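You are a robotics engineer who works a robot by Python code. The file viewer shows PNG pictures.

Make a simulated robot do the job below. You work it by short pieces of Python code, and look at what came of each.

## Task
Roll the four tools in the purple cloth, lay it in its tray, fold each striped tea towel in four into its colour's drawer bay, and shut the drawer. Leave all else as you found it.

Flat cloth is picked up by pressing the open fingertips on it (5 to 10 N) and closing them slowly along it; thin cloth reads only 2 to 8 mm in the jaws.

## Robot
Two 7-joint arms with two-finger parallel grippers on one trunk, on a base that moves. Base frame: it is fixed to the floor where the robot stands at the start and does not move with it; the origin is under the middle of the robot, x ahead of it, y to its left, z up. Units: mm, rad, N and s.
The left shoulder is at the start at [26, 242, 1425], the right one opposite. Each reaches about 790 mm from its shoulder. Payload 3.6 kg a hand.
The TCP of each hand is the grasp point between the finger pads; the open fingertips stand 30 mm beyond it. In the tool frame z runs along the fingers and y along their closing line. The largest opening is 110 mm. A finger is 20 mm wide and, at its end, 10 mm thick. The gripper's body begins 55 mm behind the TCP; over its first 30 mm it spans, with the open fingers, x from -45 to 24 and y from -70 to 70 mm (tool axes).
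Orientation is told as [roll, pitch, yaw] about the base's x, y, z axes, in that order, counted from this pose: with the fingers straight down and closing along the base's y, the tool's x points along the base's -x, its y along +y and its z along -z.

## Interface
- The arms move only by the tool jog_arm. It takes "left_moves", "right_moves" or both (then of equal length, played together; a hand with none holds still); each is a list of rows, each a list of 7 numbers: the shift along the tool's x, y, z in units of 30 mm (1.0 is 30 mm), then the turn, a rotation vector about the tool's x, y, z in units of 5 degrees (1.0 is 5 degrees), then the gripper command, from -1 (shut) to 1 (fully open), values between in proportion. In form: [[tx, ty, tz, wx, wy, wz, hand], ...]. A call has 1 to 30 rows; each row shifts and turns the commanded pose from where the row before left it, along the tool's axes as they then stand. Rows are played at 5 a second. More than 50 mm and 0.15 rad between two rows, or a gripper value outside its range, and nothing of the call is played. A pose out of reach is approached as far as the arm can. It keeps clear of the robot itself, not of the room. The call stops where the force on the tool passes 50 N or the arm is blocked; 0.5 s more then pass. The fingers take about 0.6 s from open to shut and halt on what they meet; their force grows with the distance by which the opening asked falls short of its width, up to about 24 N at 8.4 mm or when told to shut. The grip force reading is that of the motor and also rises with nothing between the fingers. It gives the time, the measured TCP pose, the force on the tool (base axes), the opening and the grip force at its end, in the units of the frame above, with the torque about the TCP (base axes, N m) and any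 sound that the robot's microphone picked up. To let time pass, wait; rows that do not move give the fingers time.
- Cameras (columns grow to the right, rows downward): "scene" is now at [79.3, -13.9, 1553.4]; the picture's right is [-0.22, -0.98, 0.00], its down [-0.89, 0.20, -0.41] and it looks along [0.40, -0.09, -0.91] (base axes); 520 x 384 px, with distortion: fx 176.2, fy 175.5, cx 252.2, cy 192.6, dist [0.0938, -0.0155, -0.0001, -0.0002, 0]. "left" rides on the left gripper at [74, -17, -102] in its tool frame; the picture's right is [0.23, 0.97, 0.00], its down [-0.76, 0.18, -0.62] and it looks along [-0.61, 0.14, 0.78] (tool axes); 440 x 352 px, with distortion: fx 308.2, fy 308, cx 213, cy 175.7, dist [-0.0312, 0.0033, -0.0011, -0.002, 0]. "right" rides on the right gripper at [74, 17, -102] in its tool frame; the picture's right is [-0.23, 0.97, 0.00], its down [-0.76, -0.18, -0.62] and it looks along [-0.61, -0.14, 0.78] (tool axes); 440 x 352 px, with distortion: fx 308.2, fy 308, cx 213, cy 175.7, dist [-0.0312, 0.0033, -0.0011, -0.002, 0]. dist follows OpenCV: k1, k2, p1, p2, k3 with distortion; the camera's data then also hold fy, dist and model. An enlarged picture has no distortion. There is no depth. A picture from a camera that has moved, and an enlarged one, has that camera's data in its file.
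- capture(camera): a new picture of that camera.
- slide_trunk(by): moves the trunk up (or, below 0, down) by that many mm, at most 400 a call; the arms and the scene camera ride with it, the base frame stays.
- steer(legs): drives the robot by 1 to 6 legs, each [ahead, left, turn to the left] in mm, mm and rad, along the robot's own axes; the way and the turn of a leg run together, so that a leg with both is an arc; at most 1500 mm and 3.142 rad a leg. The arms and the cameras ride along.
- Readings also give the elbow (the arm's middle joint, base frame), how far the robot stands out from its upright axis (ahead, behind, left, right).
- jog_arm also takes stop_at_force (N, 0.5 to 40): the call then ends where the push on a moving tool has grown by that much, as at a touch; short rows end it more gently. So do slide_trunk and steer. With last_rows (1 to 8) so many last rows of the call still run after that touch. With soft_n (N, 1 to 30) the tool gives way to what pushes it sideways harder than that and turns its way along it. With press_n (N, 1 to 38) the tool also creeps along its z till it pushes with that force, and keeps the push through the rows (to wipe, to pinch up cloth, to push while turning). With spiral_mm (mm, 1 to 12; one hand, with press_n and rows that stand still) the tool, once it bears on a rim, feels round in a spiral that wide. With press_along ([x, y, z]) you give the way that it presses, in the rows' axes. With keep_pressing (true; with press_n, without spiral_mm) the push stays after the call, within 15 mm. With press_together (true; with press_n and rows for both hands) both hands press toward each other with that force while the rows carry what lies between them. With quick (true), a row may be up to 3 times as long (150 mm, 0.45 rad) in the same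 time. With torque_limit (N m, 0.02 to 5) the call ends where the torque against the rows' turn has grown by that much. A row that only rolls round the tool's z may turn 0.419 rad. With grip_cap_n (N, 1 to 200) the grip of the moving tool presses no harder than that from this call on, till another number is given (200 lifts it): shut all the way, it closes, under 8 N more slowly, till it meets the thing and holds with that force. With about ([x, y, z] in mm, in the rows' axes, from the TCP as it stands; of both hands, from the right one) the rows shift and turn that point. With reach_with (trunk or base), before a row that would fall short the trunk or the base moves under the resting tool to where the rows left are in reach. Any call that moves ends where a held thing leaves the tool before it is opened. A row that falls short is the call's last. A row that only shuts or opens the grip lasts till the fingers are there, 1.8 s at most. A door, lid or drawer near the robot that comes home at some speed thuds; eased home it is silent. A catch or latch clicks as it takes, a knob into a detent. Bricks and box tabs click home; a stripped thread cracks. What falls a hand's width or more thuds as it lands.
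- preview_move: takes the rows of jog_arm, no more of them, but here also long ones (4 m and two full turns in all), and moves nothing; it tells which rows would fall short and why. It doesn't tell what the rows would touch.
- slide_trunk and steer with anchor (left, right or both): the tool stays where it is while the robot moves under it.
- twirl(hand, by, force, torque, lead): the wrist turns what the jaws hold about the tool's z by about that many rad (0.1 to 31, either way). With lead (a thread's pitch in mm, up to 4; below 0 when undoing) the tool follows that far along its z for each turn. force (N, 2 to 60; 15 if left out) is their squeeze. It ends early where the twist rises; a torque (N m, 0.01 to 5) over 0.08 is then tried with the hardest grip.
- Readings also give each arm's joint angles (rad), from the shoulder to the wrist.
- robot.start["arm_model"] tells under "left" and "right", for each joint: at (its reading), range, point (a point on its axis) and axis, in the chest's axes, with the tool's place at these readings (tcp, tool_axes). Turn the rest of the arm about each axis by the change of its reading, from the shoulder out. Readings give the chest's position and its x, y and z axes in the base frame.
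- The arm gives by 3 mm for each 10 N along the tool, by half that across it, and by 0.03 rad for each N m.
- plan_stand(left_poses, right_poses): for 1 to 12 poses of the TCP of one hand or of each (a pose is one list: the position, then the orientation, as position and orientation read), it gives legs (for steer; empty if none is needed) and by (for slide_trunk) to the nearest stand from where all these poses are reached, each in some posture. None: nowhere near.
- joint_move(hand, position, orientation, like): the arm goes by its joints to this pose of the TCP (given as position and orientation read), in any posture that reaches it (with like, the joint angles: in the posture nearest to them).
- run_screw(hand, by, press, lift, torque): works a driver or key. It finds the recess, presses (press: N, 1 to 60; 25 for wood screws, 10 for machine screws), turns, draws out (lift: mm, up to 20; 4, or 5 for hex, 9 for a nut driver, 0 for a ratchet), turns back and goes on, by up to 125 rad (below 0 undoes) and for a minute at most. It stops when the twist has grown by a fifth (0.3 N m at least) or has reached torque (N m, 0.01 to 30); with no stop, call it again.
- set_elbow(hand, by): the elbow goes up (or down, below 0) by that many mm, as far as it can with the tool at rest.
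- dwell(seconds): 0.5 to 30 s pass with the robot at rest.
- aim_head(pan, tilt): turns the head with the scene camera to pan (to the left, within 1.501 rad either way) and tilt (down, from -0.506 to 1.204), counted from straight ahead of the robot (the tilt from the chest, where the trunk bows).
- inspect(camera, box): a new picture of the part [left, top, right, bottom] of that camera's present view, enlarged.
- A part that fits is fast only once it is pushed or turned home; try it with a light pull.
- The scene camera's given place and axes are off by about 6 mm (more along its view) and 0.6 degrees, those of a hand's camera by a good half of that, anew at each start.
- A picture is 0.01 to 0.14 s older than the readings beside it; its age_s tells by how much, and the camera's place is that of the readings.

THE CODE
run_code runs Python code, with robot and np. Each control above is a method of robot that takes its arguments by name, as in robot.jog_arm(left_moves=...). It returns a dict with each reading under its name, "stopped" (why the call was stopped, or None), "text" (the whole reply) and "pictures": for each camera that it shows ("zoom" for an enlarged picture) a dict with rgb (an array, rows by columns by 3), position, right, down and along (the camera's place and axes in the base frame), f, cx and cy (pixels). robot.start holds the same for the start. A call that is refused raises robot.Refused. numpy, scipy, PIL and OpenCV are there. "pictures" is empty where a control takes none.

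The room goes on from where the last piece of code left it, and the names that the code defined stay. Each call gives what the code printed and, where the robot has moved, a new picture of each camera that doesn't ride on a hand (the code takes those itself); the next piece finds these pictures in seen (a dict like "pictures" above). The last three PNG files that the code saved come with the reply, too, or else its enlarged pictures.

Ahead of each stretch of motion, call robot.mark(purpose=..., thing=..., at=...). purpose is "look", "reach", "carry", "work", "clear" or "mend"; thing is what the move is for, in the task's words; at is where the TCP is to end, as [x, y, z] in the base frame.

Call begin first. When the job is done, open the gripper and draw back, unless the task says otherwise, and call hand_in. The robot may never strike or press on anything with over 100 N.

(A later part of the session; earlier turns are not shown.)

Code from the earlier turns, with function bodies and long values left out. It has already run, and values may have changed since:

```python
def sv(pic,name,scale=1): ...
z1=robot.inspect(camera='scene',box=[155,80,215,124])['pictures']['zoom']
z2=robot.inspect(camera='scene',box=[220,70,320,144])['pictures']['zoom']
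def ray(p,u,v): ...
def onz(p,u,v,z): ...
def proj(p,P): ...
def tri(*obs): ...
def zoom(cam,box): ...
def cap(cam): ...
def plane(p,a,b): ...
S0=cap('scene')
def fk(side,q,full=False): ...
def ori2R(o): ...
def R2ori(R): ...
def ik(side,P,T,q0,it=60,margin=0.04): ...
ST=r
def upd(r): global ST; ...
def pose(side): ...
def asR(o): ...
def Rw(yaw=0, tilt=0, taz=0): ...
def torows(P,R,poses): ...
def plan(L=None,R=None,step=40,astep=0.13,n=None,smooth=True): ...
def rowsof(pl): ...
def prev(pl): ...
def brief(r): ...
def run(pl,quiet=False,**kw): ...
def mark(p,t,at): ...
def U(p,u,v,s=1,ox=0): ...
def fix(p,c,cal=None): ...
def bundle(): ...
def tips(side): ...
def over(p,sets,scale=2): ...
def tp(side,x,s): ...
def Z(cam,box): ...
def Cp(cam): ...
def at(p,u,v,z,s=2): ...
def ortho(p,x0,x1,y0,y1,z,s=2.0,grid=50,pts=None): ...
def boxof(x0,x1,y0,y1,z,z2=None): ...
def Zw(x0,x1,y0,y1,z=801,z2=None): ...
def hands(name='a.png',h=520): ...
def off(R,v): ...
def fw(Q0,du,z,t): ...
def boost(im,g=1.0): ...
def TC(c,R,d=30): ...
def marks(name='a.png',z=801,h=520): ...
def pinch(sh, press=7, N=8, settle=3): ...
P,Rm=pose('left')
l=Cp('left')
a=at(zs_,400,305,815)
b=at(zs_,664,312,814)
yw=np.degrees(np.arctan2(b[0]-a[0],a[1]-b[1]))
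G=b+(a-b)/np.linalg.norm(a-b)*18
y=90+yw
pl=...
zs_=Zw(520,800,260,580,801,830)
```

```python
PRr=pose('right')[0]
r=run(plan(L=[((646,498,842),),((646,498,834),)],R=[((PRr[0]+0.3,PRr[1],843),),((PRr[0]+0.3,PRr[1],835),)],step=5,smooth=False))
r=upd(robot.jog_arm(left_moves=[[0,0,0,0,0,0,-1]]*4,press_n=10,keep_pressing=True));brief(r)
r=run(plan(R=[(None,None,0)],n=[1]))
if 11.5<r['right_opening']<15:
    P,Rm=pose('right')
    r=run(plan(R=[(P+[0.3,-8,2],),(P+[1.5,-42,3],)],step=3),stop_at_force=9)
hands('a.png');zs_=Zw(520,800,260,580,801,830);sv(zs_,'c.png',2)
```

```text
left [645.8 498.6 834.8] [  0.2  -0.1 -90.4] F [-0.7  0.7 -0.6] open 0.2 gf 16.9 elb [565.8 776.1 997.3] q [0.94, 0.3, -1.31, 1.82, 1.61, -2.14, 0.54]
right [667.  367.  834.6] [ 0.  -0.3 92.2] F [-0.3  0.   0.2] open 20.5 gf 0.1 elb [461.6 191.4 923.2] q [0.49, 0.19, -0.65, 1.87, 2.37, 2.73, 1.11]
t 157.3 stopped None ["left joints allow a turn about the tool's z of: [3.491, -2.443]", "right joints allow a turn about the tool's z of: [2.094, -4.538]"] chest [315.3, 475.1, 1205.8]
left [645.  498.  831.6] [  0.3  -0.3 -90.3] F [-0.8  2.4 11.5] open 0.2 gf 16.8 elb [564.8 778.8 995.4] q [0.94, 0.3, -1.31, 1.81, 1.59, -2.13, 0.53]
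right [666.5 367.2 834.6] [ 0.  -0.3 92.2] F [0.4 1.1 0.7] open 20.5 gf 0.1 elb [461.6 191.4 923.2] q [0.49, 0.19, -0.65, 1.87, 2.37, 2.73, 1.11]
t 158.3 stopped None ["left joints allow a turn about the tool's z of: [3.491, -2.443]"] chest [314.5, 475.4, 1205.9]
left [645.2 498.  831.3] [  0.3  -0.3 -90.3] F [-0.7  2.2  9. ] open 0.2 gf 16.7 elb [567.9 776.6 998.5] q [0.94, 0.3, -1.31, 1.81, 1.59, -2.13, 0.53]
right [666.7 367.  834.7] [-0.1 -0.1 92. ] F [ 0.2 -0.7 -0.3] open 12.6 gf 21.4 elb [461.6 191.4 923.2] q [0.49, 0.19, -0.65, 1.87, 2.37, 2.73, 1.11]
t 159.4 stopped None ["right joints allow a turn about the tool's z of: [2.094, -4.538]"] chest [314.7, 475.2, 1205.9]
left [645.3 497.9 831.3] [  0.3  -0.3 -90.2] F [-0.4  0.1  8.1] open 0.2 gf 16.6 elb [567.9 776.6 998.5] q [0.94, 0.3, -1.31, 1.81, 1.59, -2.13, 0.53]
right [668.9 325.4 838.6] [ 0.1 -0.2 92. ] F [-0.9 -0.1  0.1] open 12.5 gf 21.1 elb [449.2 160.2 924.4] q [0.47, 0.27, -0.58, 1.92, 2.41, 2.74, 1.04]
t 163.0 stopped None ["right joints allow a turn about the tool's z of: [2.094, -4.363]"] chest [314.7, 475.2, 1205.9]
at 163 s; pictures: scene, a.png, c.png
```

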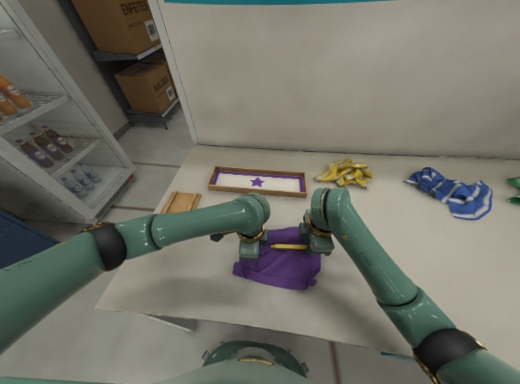

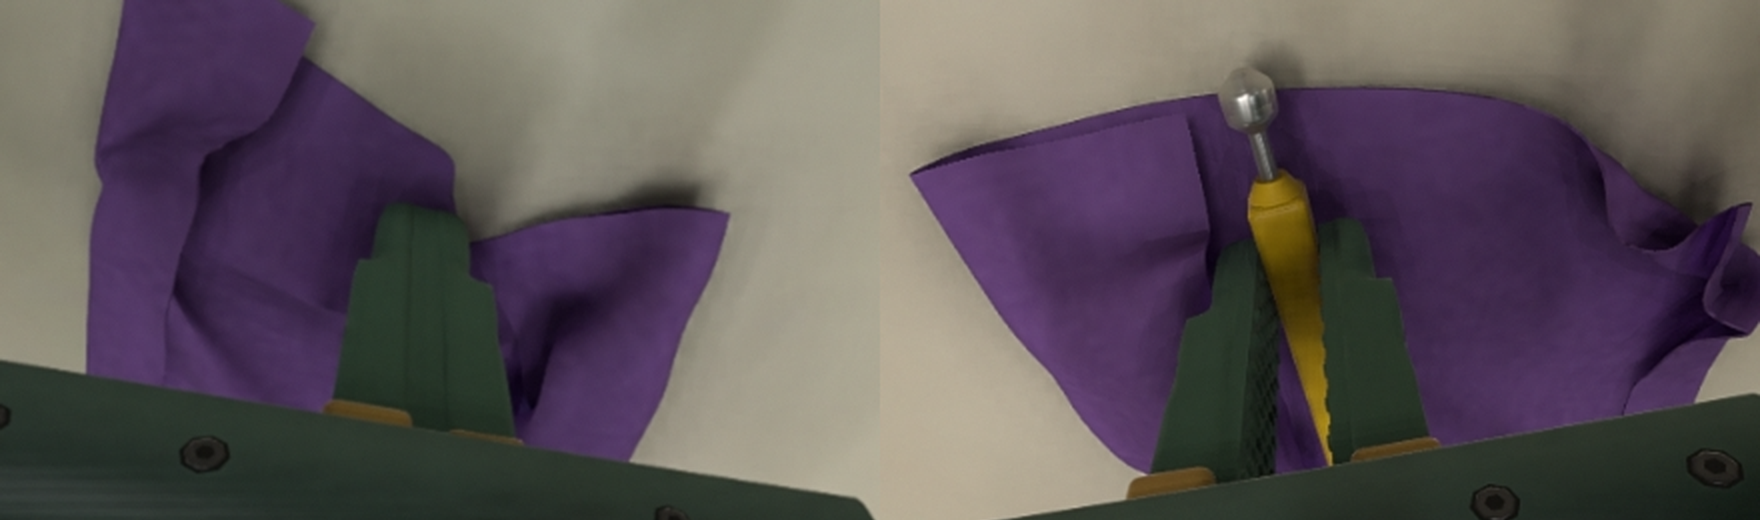

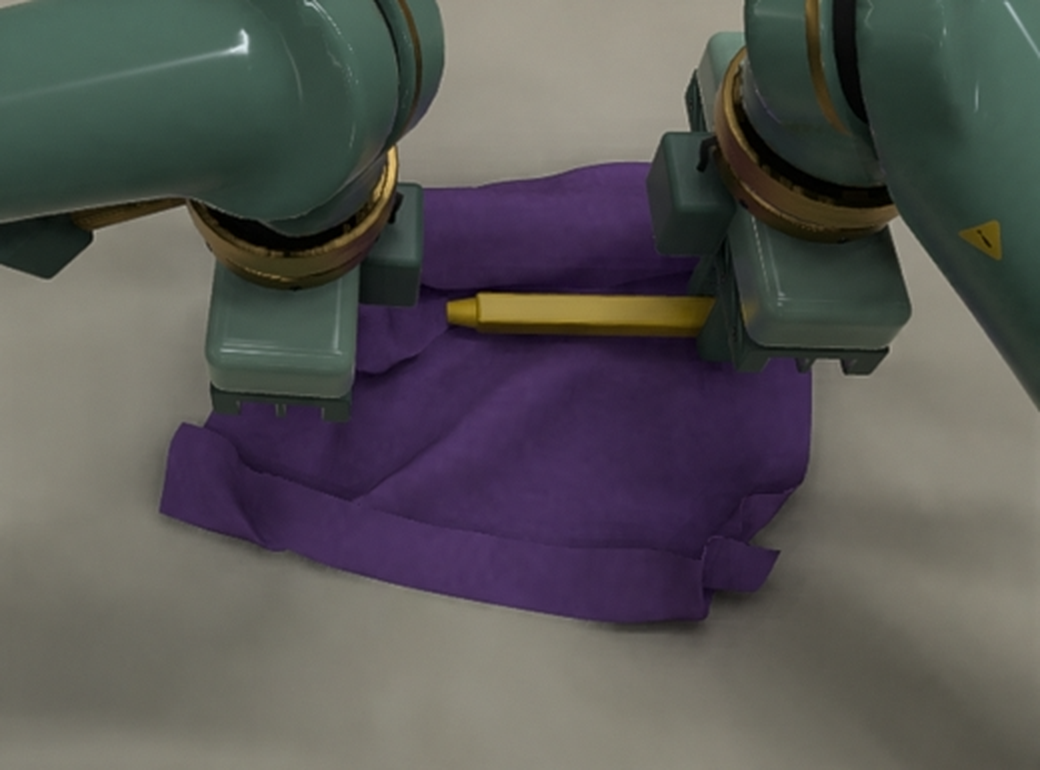

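```python
PRr,Rr_=pose('right');PLl,_=pose('left')
r=run(plan(L=[(PLl+[0,3,20],None,5),((680,590,880),Rw(-90,25,-90),40)],R=[(PRr+[0,-3,18],),(PRr+[0,-85,40],)],step=25))
l,rr=hands('a.png');zs_=Zw(520,800,260,580,801,830);sv(zs_,'c.png',2)
```

```text
left [680.  593.  876.2] [ -0.1 -24.6 -90. ] F [-0.2 -0.8  0.6] open 40.1 gf 0.0 elb [ 500.1  892.8 1005.3] q [0.73, 0.69, -0.88, 1.98, 1.67, -1.72, -0.06]
right [668.8 238.6 879.3] [ 0.1 -0.2 92. ] F [ 0.2  0.9 -0.1] open 12.5 gf 21.8 elb [448.1  87.4 954.8] q [0.49, 0.51, -0.45, 2.04, 2.54, 2.87, 0.9]
t 165.1 stopped None ["left joints allow a turn about the tool's z of: [2.967, -2.967]", "right joints allow a turn about the tool's z of: [2.094, -4.189]"] chest [315.2, 475.2, 1205.8]
at 165 s; pictures: scene, a.png, c.png
```

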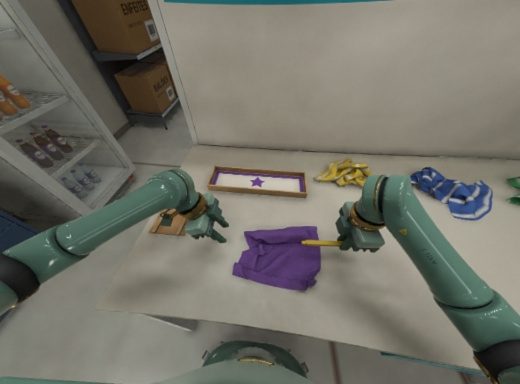

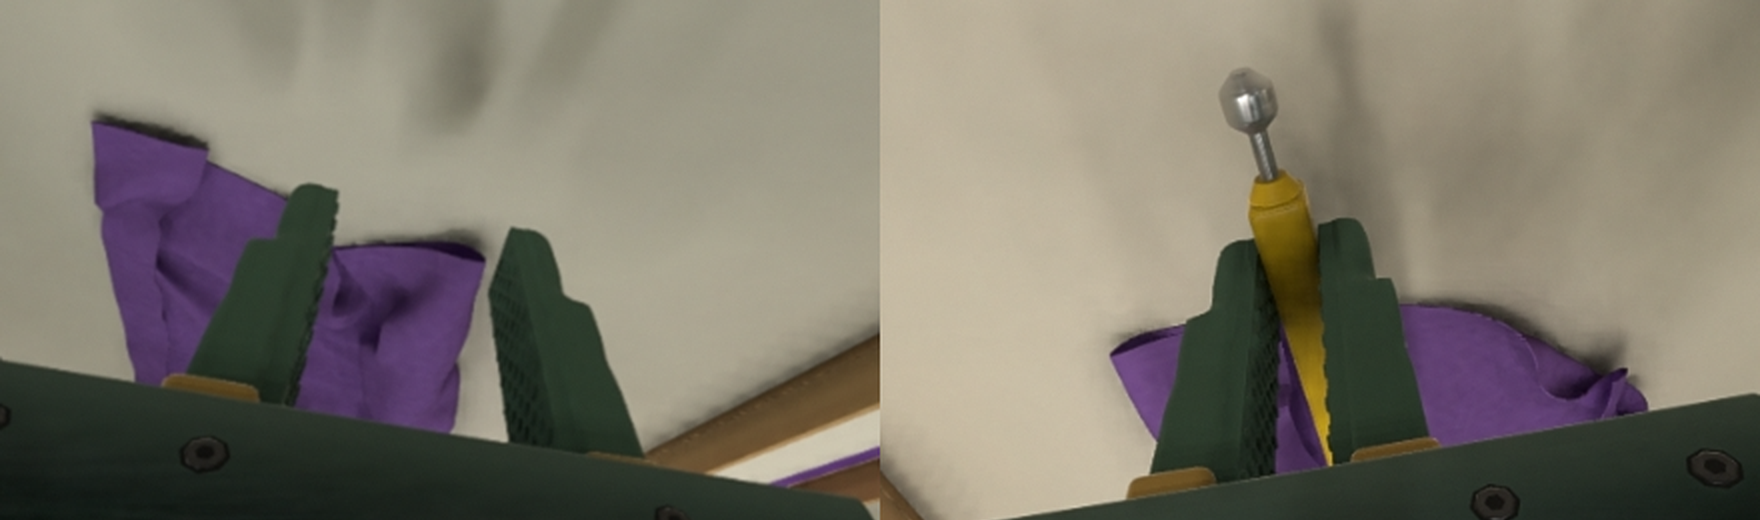

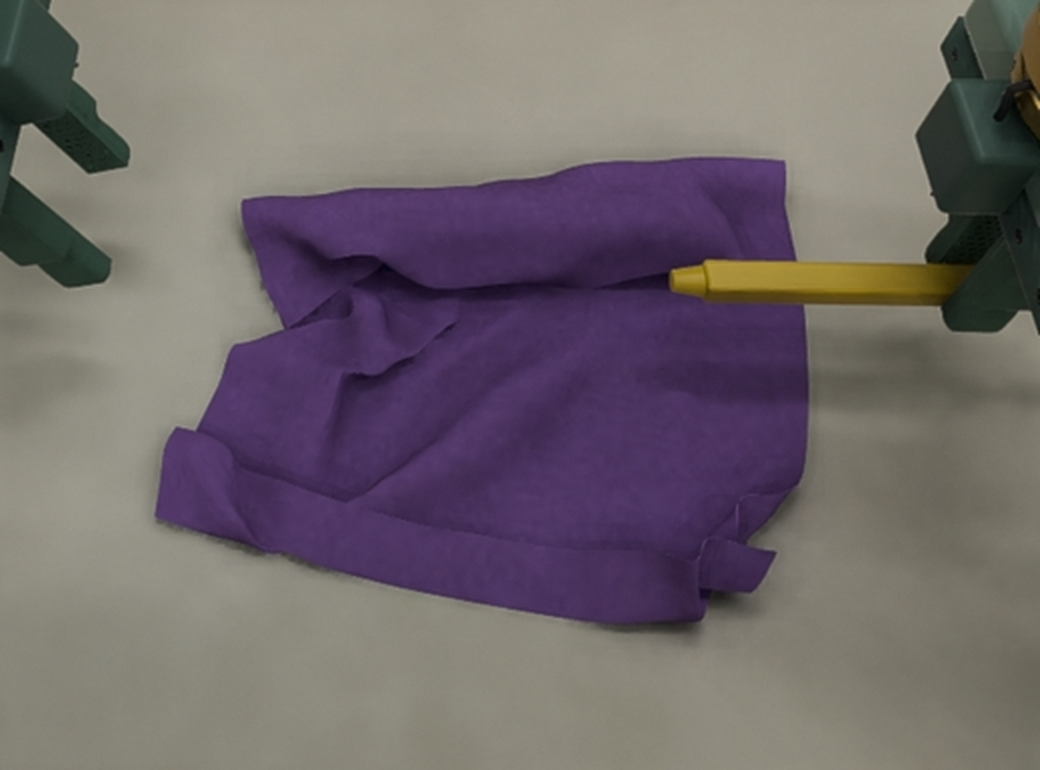

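```python
za_=Zw(610,720,410,540,805);sv(za_,'a.png',2)
zb_=Zw(545,630,275,390,805);sv(zb_,'b.png',2)
ortho(zs_,520,780,260,580,803,3).save('c.png')
```

```text
at 165 s; pictures: a.png, b.png, c.png
```

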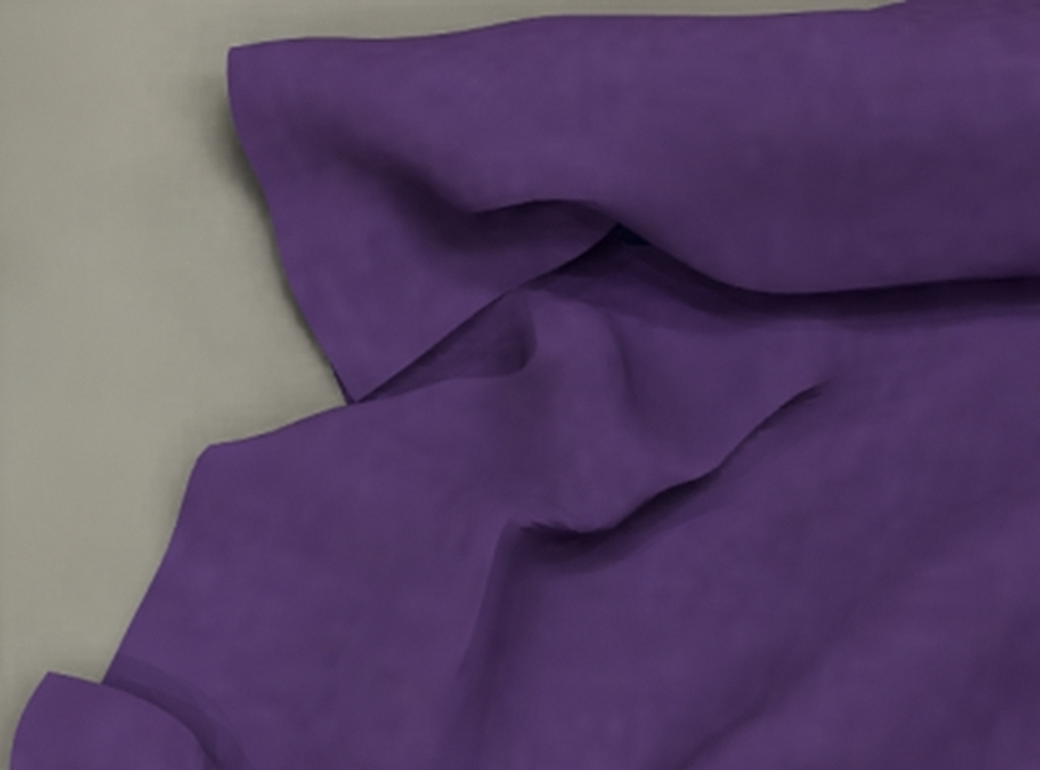

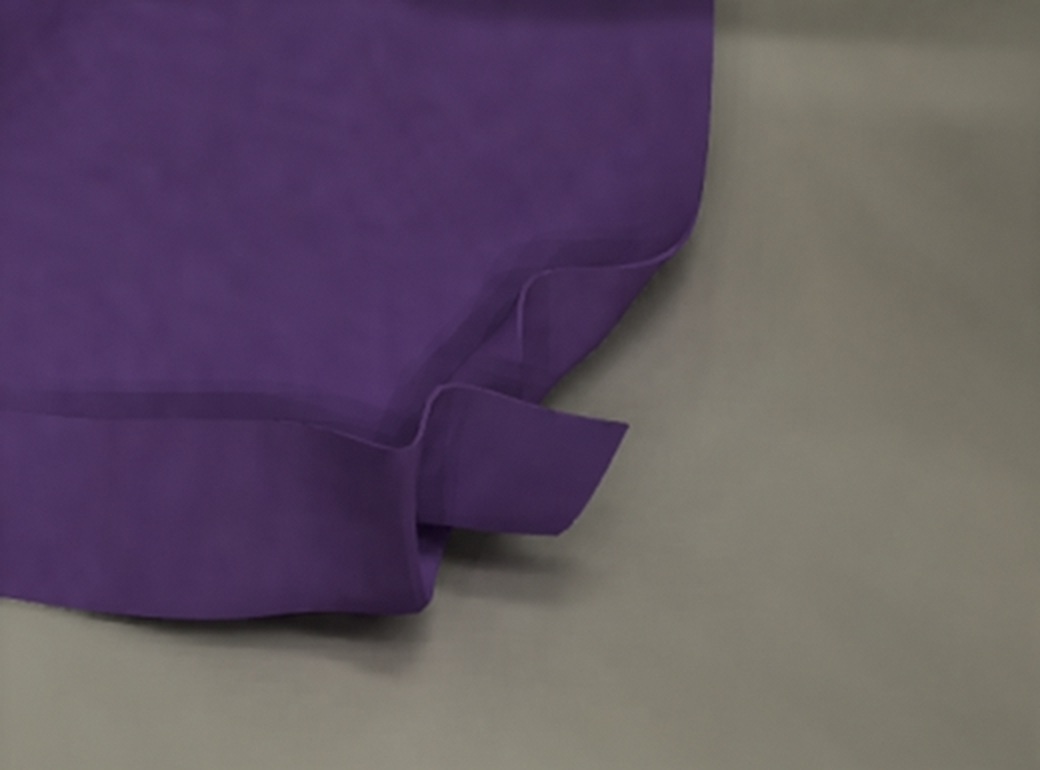

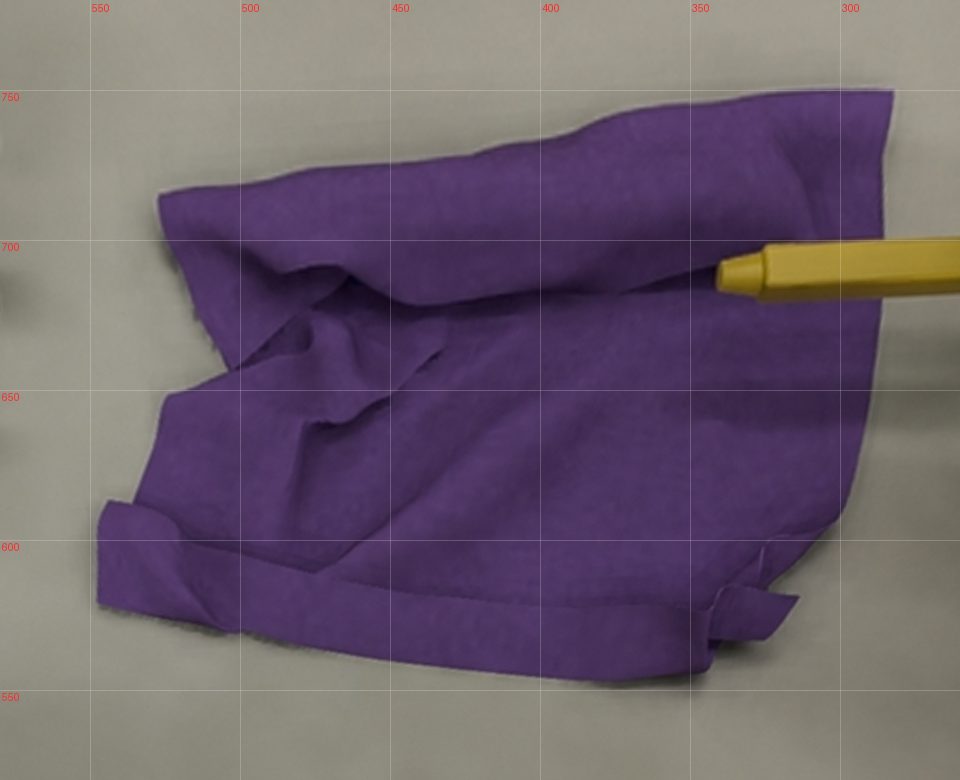

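```python
z2f=fix(z2,'s');z1f=fix(z1,'s')
ortho(z2f,800,1120,-620,-20,805,2).save('a.png')
ortho(z1f,850,1130,20,320,810,3).save('b.png')
pts=[at(z2f,u,v,803,1.5) for u,v in [(205,391),(270,388),(330,350),(385,285),(411,215),(388,172)]]
print(np.array(pts),sum(np.linalg.norm(pts[i+1]-pts[i]) for i in range(5)))
S0f=fix(S0,'s');print([onz(S0f,u,v,800) for u,v in [(0,227),(358,166),(312,69),(47,96)]])
S=Cp('scene');print([at(S,u,v,800,1) for u,v in [(96,308),(300,335),(519,376),(192,146),(519,160)]])
```

```text
[[ 818.1 -164.3  803. ]
 [ 809.9 -209.   803. ]
 [ 834.5 -258.9  803. ]
 [ 886.6 -314.3  803. ]
 [ 951.7 -353.2  803. ]
 [1000.8 -349.4  803. ]] 302.31370460247854
[array([488. , 872.6, 800. ]), array([ 413. , -614.8,  800. ]), array([1129.2, -657.6,  800. ]), array([1213.4,  836.7,  800. ])]
[array([493. , 869.3, 800. ]), array([465.2, 373.2, 800. ]), array([445.6, -42.5, 800. ]), array([1190.2,  840.5,  800. ]), array([1134.2, -579.6,  800. ])]
at 165 s; pictures: a.png, b.png
```

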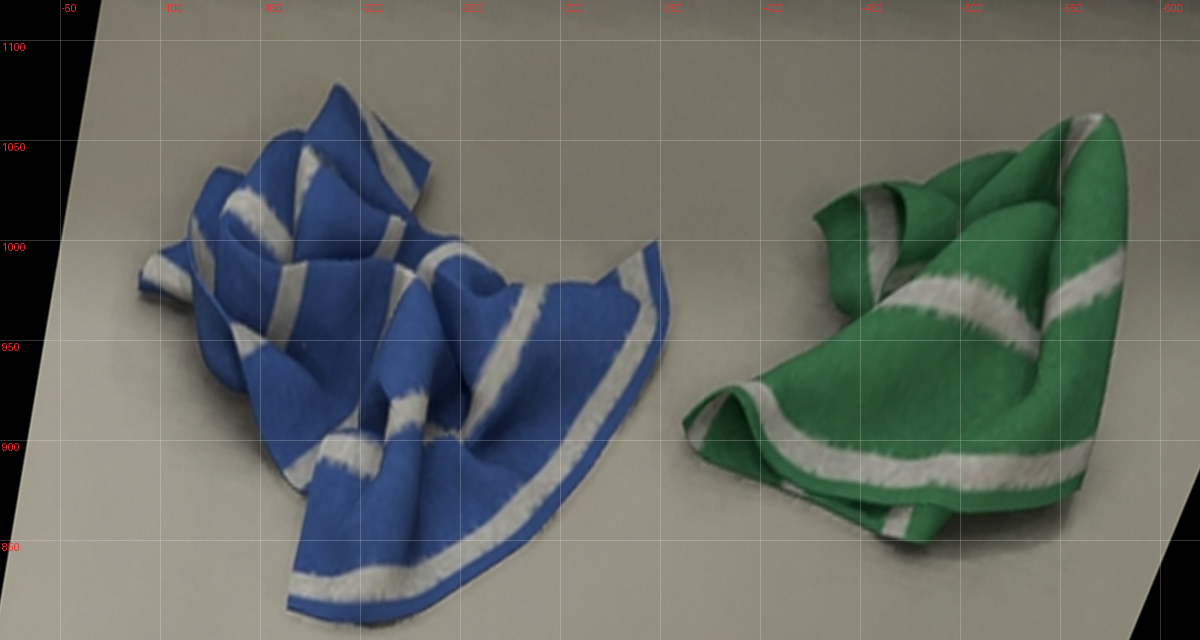

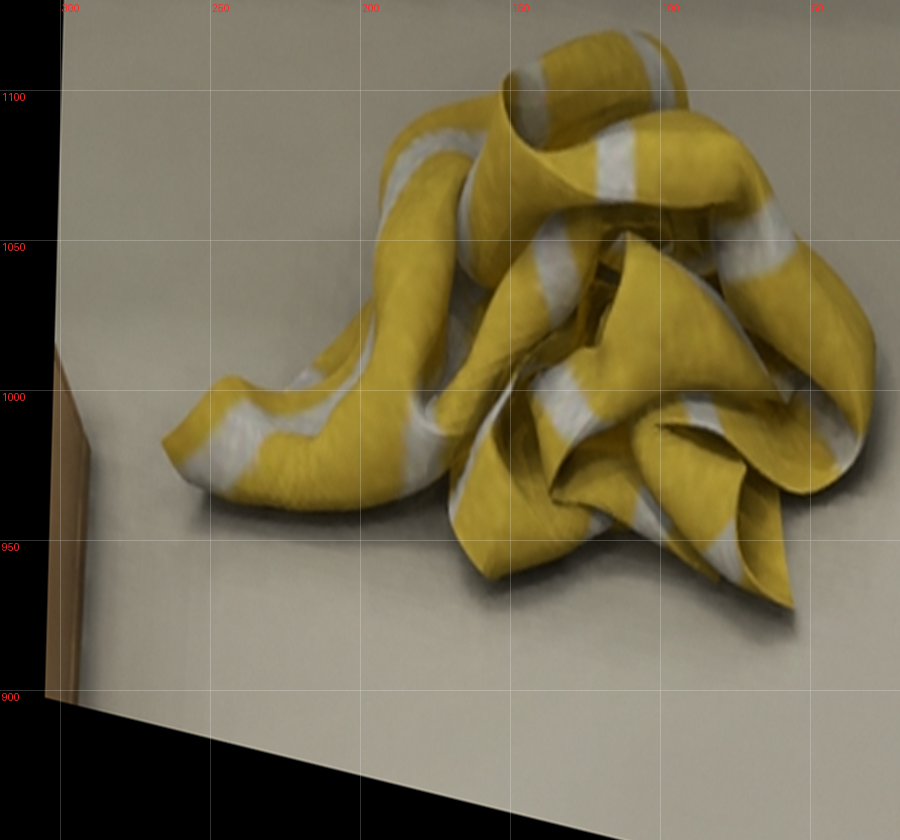

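```python
mark('mend','the yellow tool',[842,120,834])
pl=plan(R=[((800,140,880),Rw(88)),((842,120,850),Rw(87)),((842,120,839),)],step=[35,20,8])
t=prev(pl);print(t)
if 'short' not in t[1]:
    r=run(pl,quiet=True);P,Rm=pose('right')
    r=run(plan(R=[(P+[0,0,-10],)],step=1.5,smooth=False),stop_at_force=2.5)
    PY,_=pose('right')
    r=run(plan(R=[(PY+[0,0,0.5],None,20),(PY+[0,0,1.2],None,24),(PY+[0,0,30],None,28)],n=[1,1,2],smooth=False),quiet=True)
# what can be reached while the cloth hangs
bx=ST['robot x, y, heading'];print(bx)
for rel,tl in [(400,50),(440,60),(480,70)]:
    Rh=Rw(178,tl,-1)
    pl=plan(L=[((700,580,900),Rw(-182)),((bx[0]+rel+60,bx[1]+100,1000),Rw(178,tl*.7,-1)),((bx[0]+rel,bx[1]+100,1130),Rh)],R=[((700,370,900),Rw(178)),((bx[0]+rel+60,bx[1]-100,1000),Rw(178,tl*.7,-1)),((bx[0]+rel,bx[1]-100,1130),Rh)],step=50)
    print(rel,tl,prev(pl))
```

```text
(10, 'every row is in reach')
left [679.9 593.  876.1] [ -0.1 -24.6 -90. ] F [0.2 0.  0.4] open 40.1 gf 0.1 elb [ 500.1  892.8 1005.3] q [0.73, 0.69, -0.88, 1.98, 1.67, -1.72, -0.06]
right [843.6 122.3 834.1] [ 0.   0.2 87.2] F [-0.1  0.   0.4] open 12.5 gf 20.9 elb [558.5 173.5 996.9] q [0.88, 0.17, 0.06, 1.0, 2.45, 2.2, 0.68]
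t 169.1 stopped stopped in row 6 (right hand): the force on the tool changed by as much as was asked; the commanded pose now lies on the row's line, as far along as the tool got ["right joints allow a turn about the tool's z of: [2.618, -3.84]", "stopped in row 6 (right hand): the force on the tool changed by as much as was asked; the commanded pose now lies on the row's line, as far along as the tool got"] chest [315.3, 475.1, 1205.9]
[266.4, 475.0, -0.02]
400 50 (21, 'left hand would fall short: row 21 (row 21: joint 4 at its end (1 is at the shoulder); short by 20.0 mm and 0.035 rad; the last pose is in reach with the trunk moved by -100.0 mm; with reach_with the robot looks for a place from which the rows are in reach)')
440 60 (22, 'every row is in reach')
480 70 (23, 'every row is in reach')
at 171 s; pictures: scene
```

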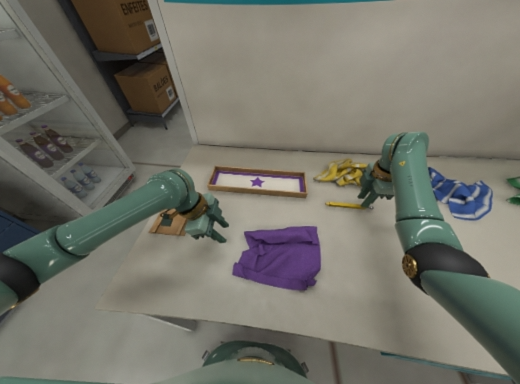

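```python
mark('mend','the near corners of the purple cloth',[603,535,835])
pl=plan(L=[((640,560,875),Rw(-92,10,-90),34),((603,536,858),Rw(-94,8,-4),34)],R=[((680,240,885),Rw(90),34),((575,318,860),Rw(88,0,0),34)],step=[40,25])
t=prev(pl);print(t)
if 'short' not in t[1]:
    r=run(pl);l,rr=marks('a.png',806);zs_=Zw(520,800,260,580,801,830);sv(zs_,'c.png',2)
```

```text
(12, 'every row is in reach')
left [604.3 533.9 858.4] [  8.3  -0.1 -94. ] F [ 0.2 -0.2 -0.2] open 33.8 gf 0.1 elb [ 555.4  821.1 1002. ] q [0.92, 0.45, -1.37, 2.15, 1.53, -2.22, 0.69]
right [574.2 317.2 860.4] [ 0.3 -0.2 88. ] F [0.1 0.1 0.2] open 34.8 gf 0.1 elb [421.2  99.5 934.4] q [0.39, 0.5, -0.73, 2.29, 2.46, 2.88, 1.31]
t 173.4 stopped None ["left joints allow a turn about the tool's z of: [3.665, -2.269]", "right joints allow a turn about the tool's z of: [1.571, -4.712]"] chest [315.0, 474.0, 1208.4]
at 173 s; pictures: scene, a.png, c.png
```

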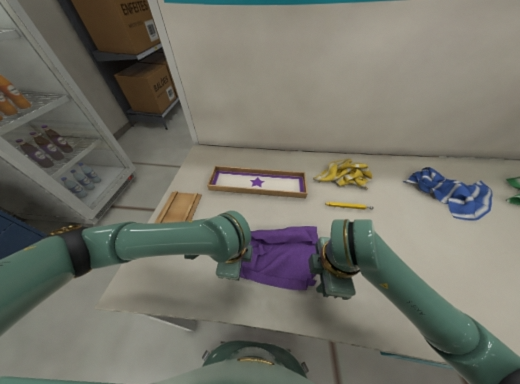

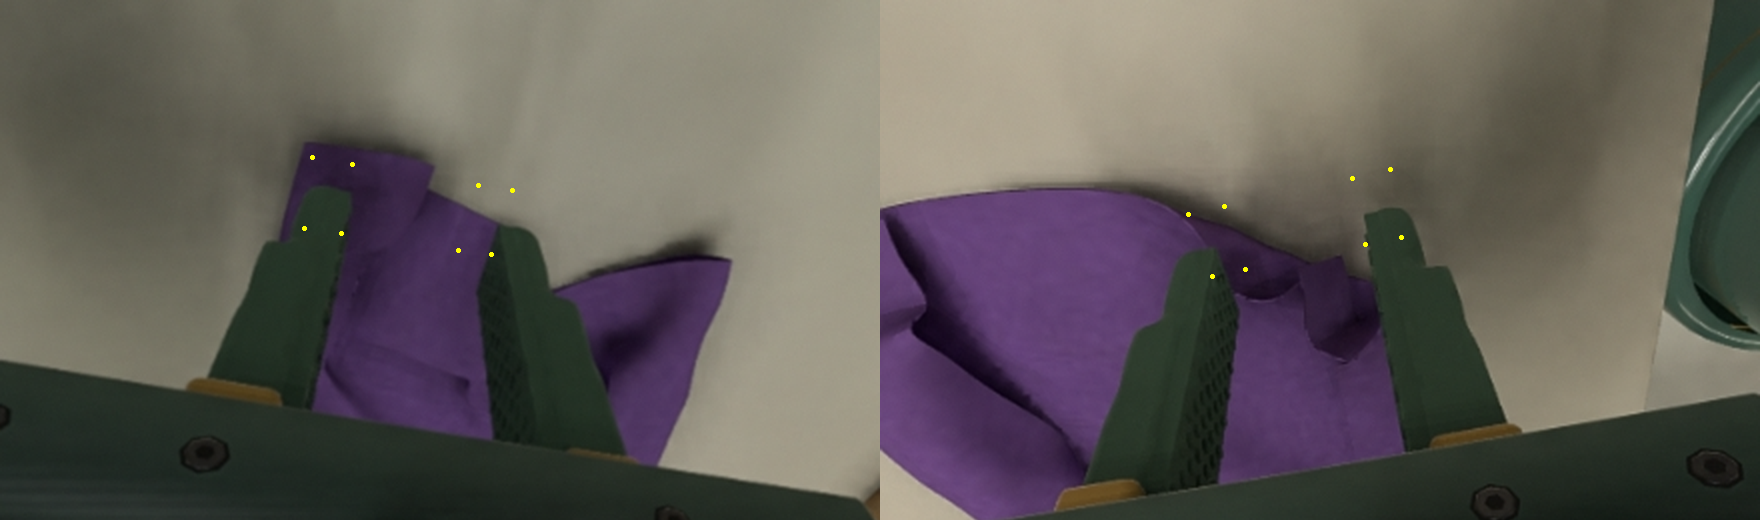

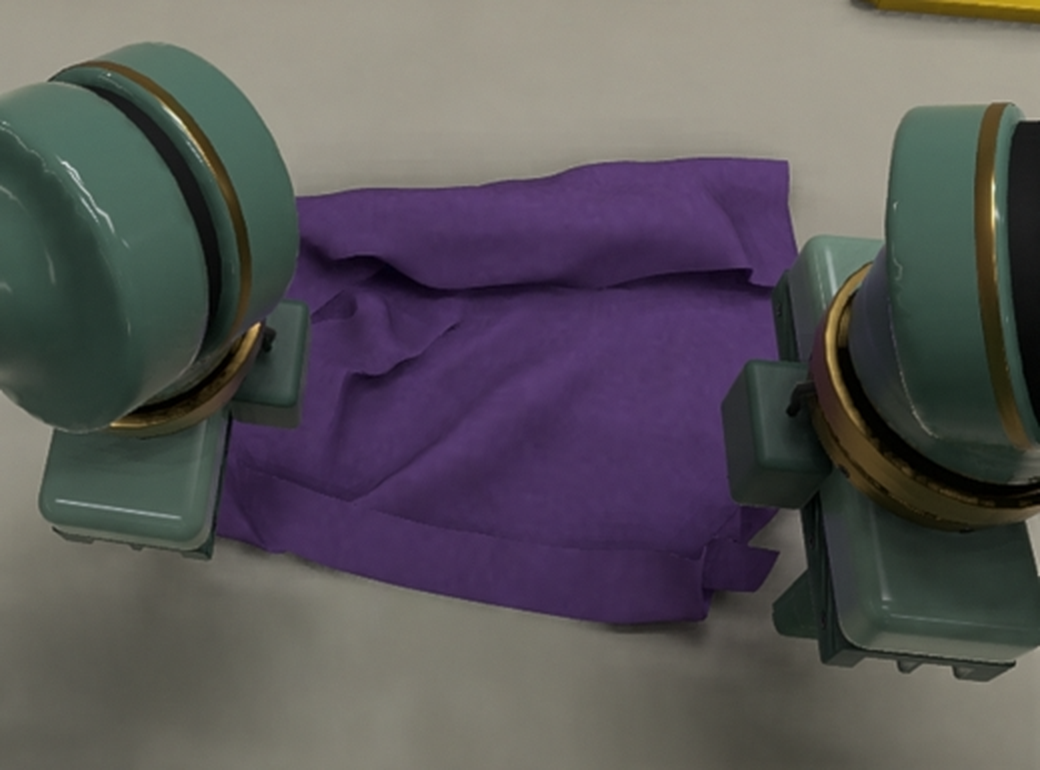

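```python
print(tri(U(zs_,779,552,2),U(rr,418,264,2)),tri(U(zs_,758,591,2),U(rr,460,256,2)))
print(tri(U(zs_,712,540,2),U(rr,428,342,2)),tri(U(zs_,702,562,2),U(rr,465,360,2)))
print(tri(U(zs_,178,428,2),U(l,433,167,2)),tri(U(zs_,157,518,2),U(l,305,143,2)))
```

```text
(array([574.9, 319.6, 822.7]), [0.7, 0.7]) (array([564.5, 326.2, 812.1]), [0.3, 0.3])
(array([577.9, 343.5, 823.7]), [0.1, 0.1]) (array([569. , 349.1, 828. ]), [0.0, 0.0])
(array([613.5, 544.6, 802.2]), [0.4, 0.4]) (array([579.8, 547.9, 802. ]), [1.1, 1.1])
at 173 s; pictures: none, as the robot has not moved
```

```python
r=run(plan(R=[((569,326,852),None,24),((569,327,840.5),None,22),((569,327,840),None,0)],step=8,n=[0,0,4],smooth=False))
r=run(plan(R=[(None,None,0)],n=[1]))
if r['right_opening']>0.7:
    pl=plan(R=[((560,322,865),),((532,310,870),),((520,305,858),)],L=[((590,545,875),),((570,555,885),),(None,)],step=12)
    t=prev(pl);print(t)
    if 'short' not in t[1]: r=run(pl)
l,rr=hands('a.png');zs_=Zw(490,800,260,580,801,830);sv(zs_,'c.png',2)
```

```text
left [604.3 534.  858.4] [  8.1  -0.1 -93.8] F [ 0.5  0.4 -1.1] open 33.8 gf 0.0 elb [550.4 823.3 998.5] q [0.93, 0.45, -1.37, 2.15, 1.53, -2.22, 0.69]
right [570.9 327.4 840.2] [ 0.6 -0.1 88.1] F [ 0.3 -0.2 -0.1] open 1.6 gf 23.4 elb [408.2 115.5 923.1] q [0.33, 0.45, -0.74, 2.25, 2.45, 2.79, 1.35]
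t 176.0 stopped None ["right joints allow a turn about the tool's z of: [1.745, -4.712]"] chest [314.4, 475.7, 1206.4]
left [604.3 534.  858.4] [  8.1  -0.1 -93.8] F [ 0.3 -0.1  0.5] open 33.8 gf 0.1 elb [550.4 823.3 998.5] q [0.93, 0.45, -1.37, 2.15, 1.53, -2.22, 0.69]
right [571.  327.5 840.3] [ 0.6 -0.1 88.1] F [0.1 0.1 0.2] open 1.6 gf 24.1 elb [408.2 115.5 923.1] q [0.33, 0.45, -0.74, 2.25, 2.45, 2.79, 1.35]
t 176.3 stopped None ["right joints allow a turn about the tool's z of: [1.745, -4.712]"] chest [314.4, 475.7, 1206.4]
(8, 'every row is in reach')
left [568.1 555.  884.8] [  8.1  -0.1 -93.8] F [0.4 0.9 0.7] open 33.8 gf 0.1 elb [ 555.4  841.2 1018.6] q [0.98, 0.52, -1.42, 2.34, 1.65, -2.31, 0.88]
right [519.2 303.6 860.9] [ 0.5 -0.1 88.1] F [ 0.1 -0.1 -0.8] open 1.6 gf 23.7 elb [383.3  73.9 940.5] q [0.26, 0.59, -0.77, 2.47, 2.47, 2.83, 1.45]
t 178.4 stopped None ["left joints allow a turn about the tool's z of: [4.014, -2.094]", "right joints allow a turn about the tool's z of: [1.571, -4.887]"] chest [314.4, 475.7, 1206.5]
at 178 s; pictures: scene, a.png, c.png
```

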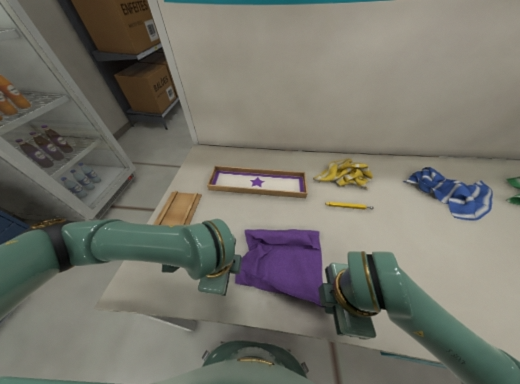

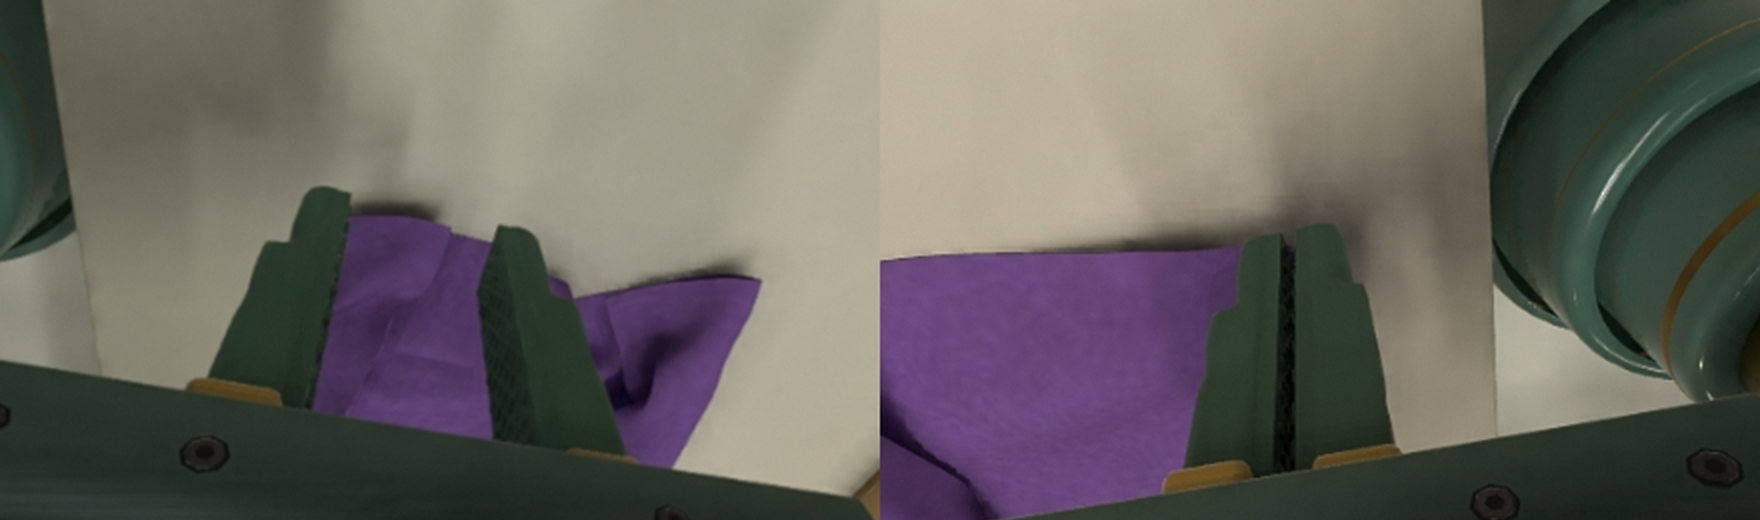

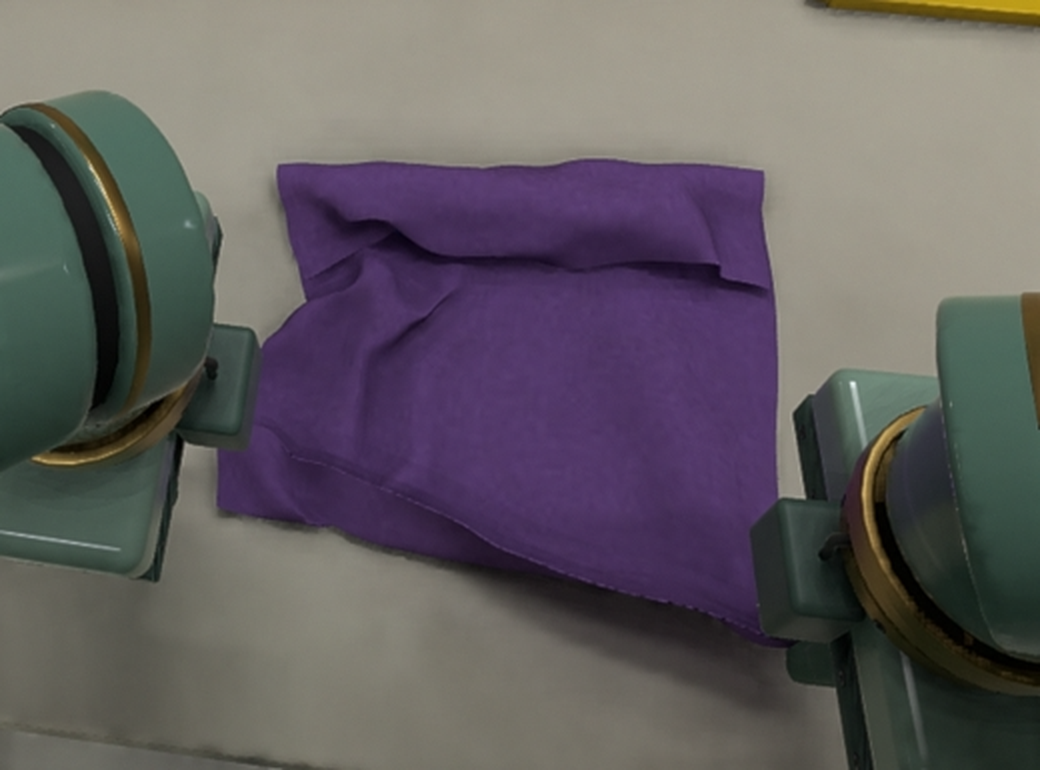

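```python
zl=Z('left',[140,90,280,202]);sv(zl,'a.png',2)
za_=Zw(535,620,430,560,805);sv(za_,'b.png',2)
```

```text
at 178 s; pictures: a.png, b.png
```

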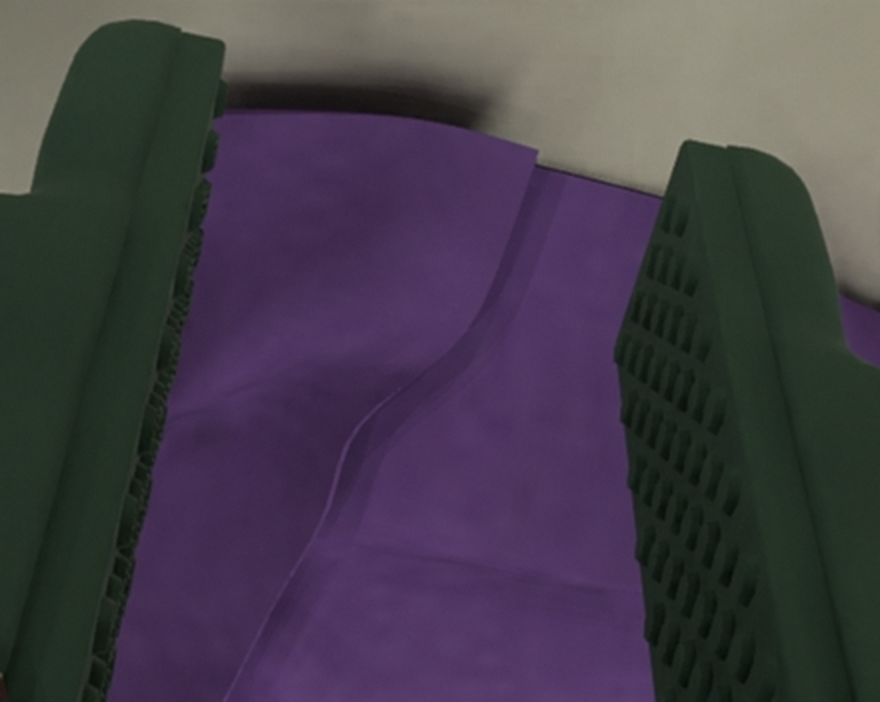

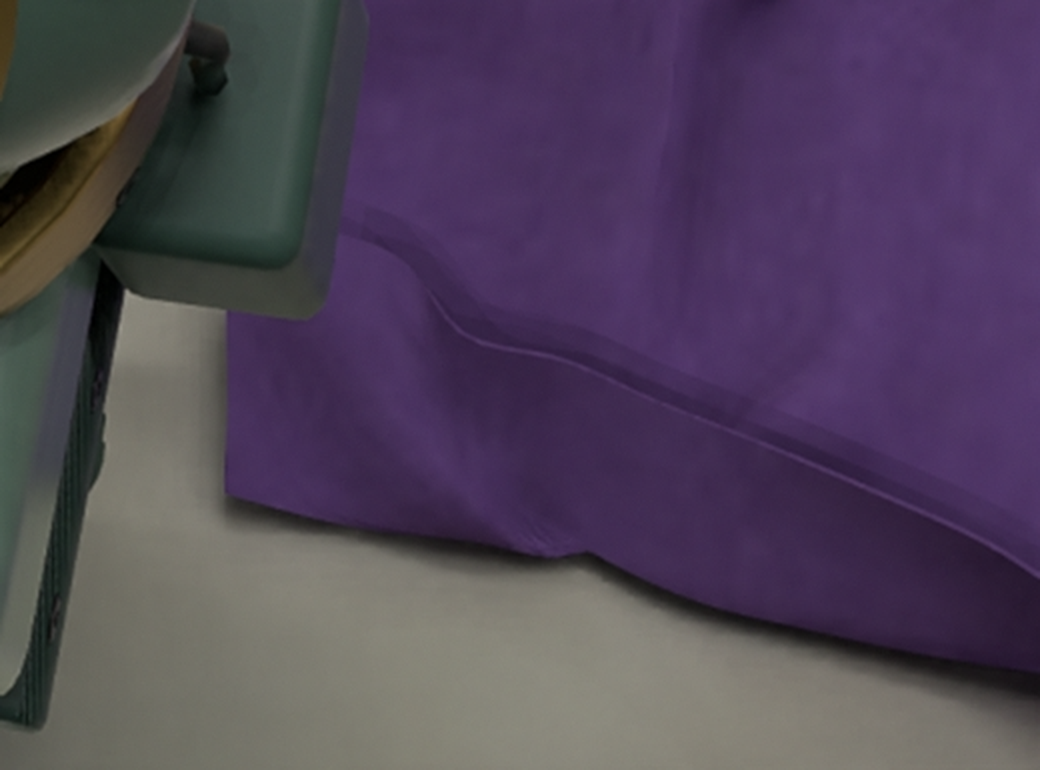

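```python
e1=tri(U(za_,475,340,2),U(zl,348,445,2));e0=tri(U(za_,412,268,2),U(zl,455,345,2));print(e1,e0,at(zl,537,152,805))
E=e1[0]
Rg=Rw(-100)
r=run(plan(L=[((E[0]-3,E[1]+2,862),Rg,24)],step=15),quiet=True)
l=Cp('left');over(l,[(l,[[p[0],p[1],809] for p in tips('left')],'yellow')]).save('a.png');print(pose('left')[0])
```

```text
(array([575.9, 503.5, 816.7]), [0.2, 0.2]) (array([586.8, 513.3, 810.4]), [0.5, 0.5]) [593.4 534.6 805. ]
[572.6 505.9 861.8]
at 180 s; pictures: scene, a.png
```

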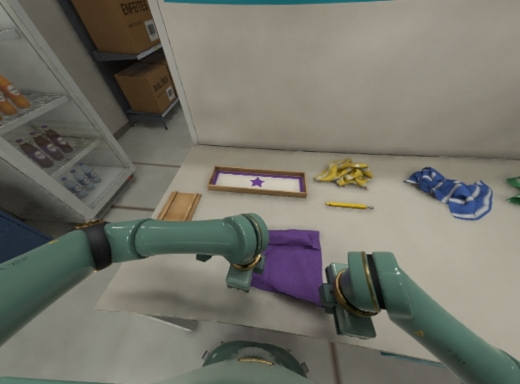

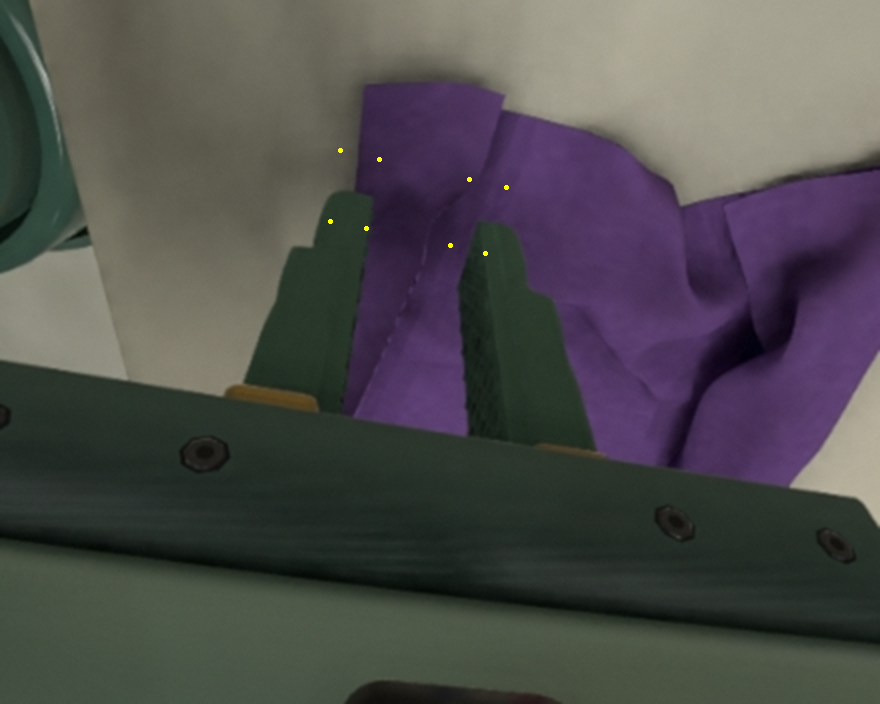

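```python
r=run(plan(L=[((577,510,848),None,37),((577,510,835),None,37),((561,513,835.5),None,3),((560,513,836),None,0)],step=8,n=[0,0,7,2],smooth=False))
l=Cp('left');sv(l,'b.png',2)
if r['left_opening']>0.7:
    pl=plan(L=[((555,520,856),),((545,525,866),)],R=[((525,305,862),),((532,308,866),)],step=10)
    t=prev(pl);print(t)
    if 'short' not in t[1]: r=run(pl)
l,rr=hands('a.png');zs_=Zw(490,800,260,580,801,830);sv(zs_,'c.png',2)
```

```text
left [561.5 513.6 835.8] [  -0.3    0.2 -100.3] F [ 0.5 -0.2 -0.4] open 2.3 gf 24.2 elb [550.8 798.3 986. ] q [0.88, 0.37, -1.42, 2.09, 1.62, -2.23, 0.64]
right [518.8 303.1 860.5] [ 0.6 -0.1 88.1] F [ 0.1 -0.3  0.1] open 1.6 gf 23.9 elb [381.5  76.1 936.3] q [0.26, 0.59, -0.77, 2.47, 2.47, 2.82, 1.45]
t 182.9 stopped None ["left joints allow a turn about the tool's z of: [3.665, -2.269]"] chest [314.4, 475.7, 1206.5]
(5, 'every row is in reach')
left [544.7 524.5 867.4] [  -0.2    0.1 -100.2] F [-0.1 -0.6 -0.1] open 2.3 gf 24.4 elb [ 561.1  809.  1003.2] q [0.95, 0.41, -1.44, 2.23, 1.75, -2.3, 0.8]
right [532.  309.7 863.2] [ 0.6 -0.1 88.1] F [0.2 0.  1.2] open 1.6 gf 24.2 elb [397.1  80.  943.2] q [0.32, 0.58, -0.78, 2.43, 2.48, 2.85, 1.43]
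t 184.4 stopped None ["left joints allow a turn about the tool's z of: [4.014, -2.269]", "right joints allow a turn about the tool's z of: [1.571, -4.712]"] chest [314.3, 475.7, 1206.8]
at 185 s; pictures: scene, b.png, a.png, c.png
```

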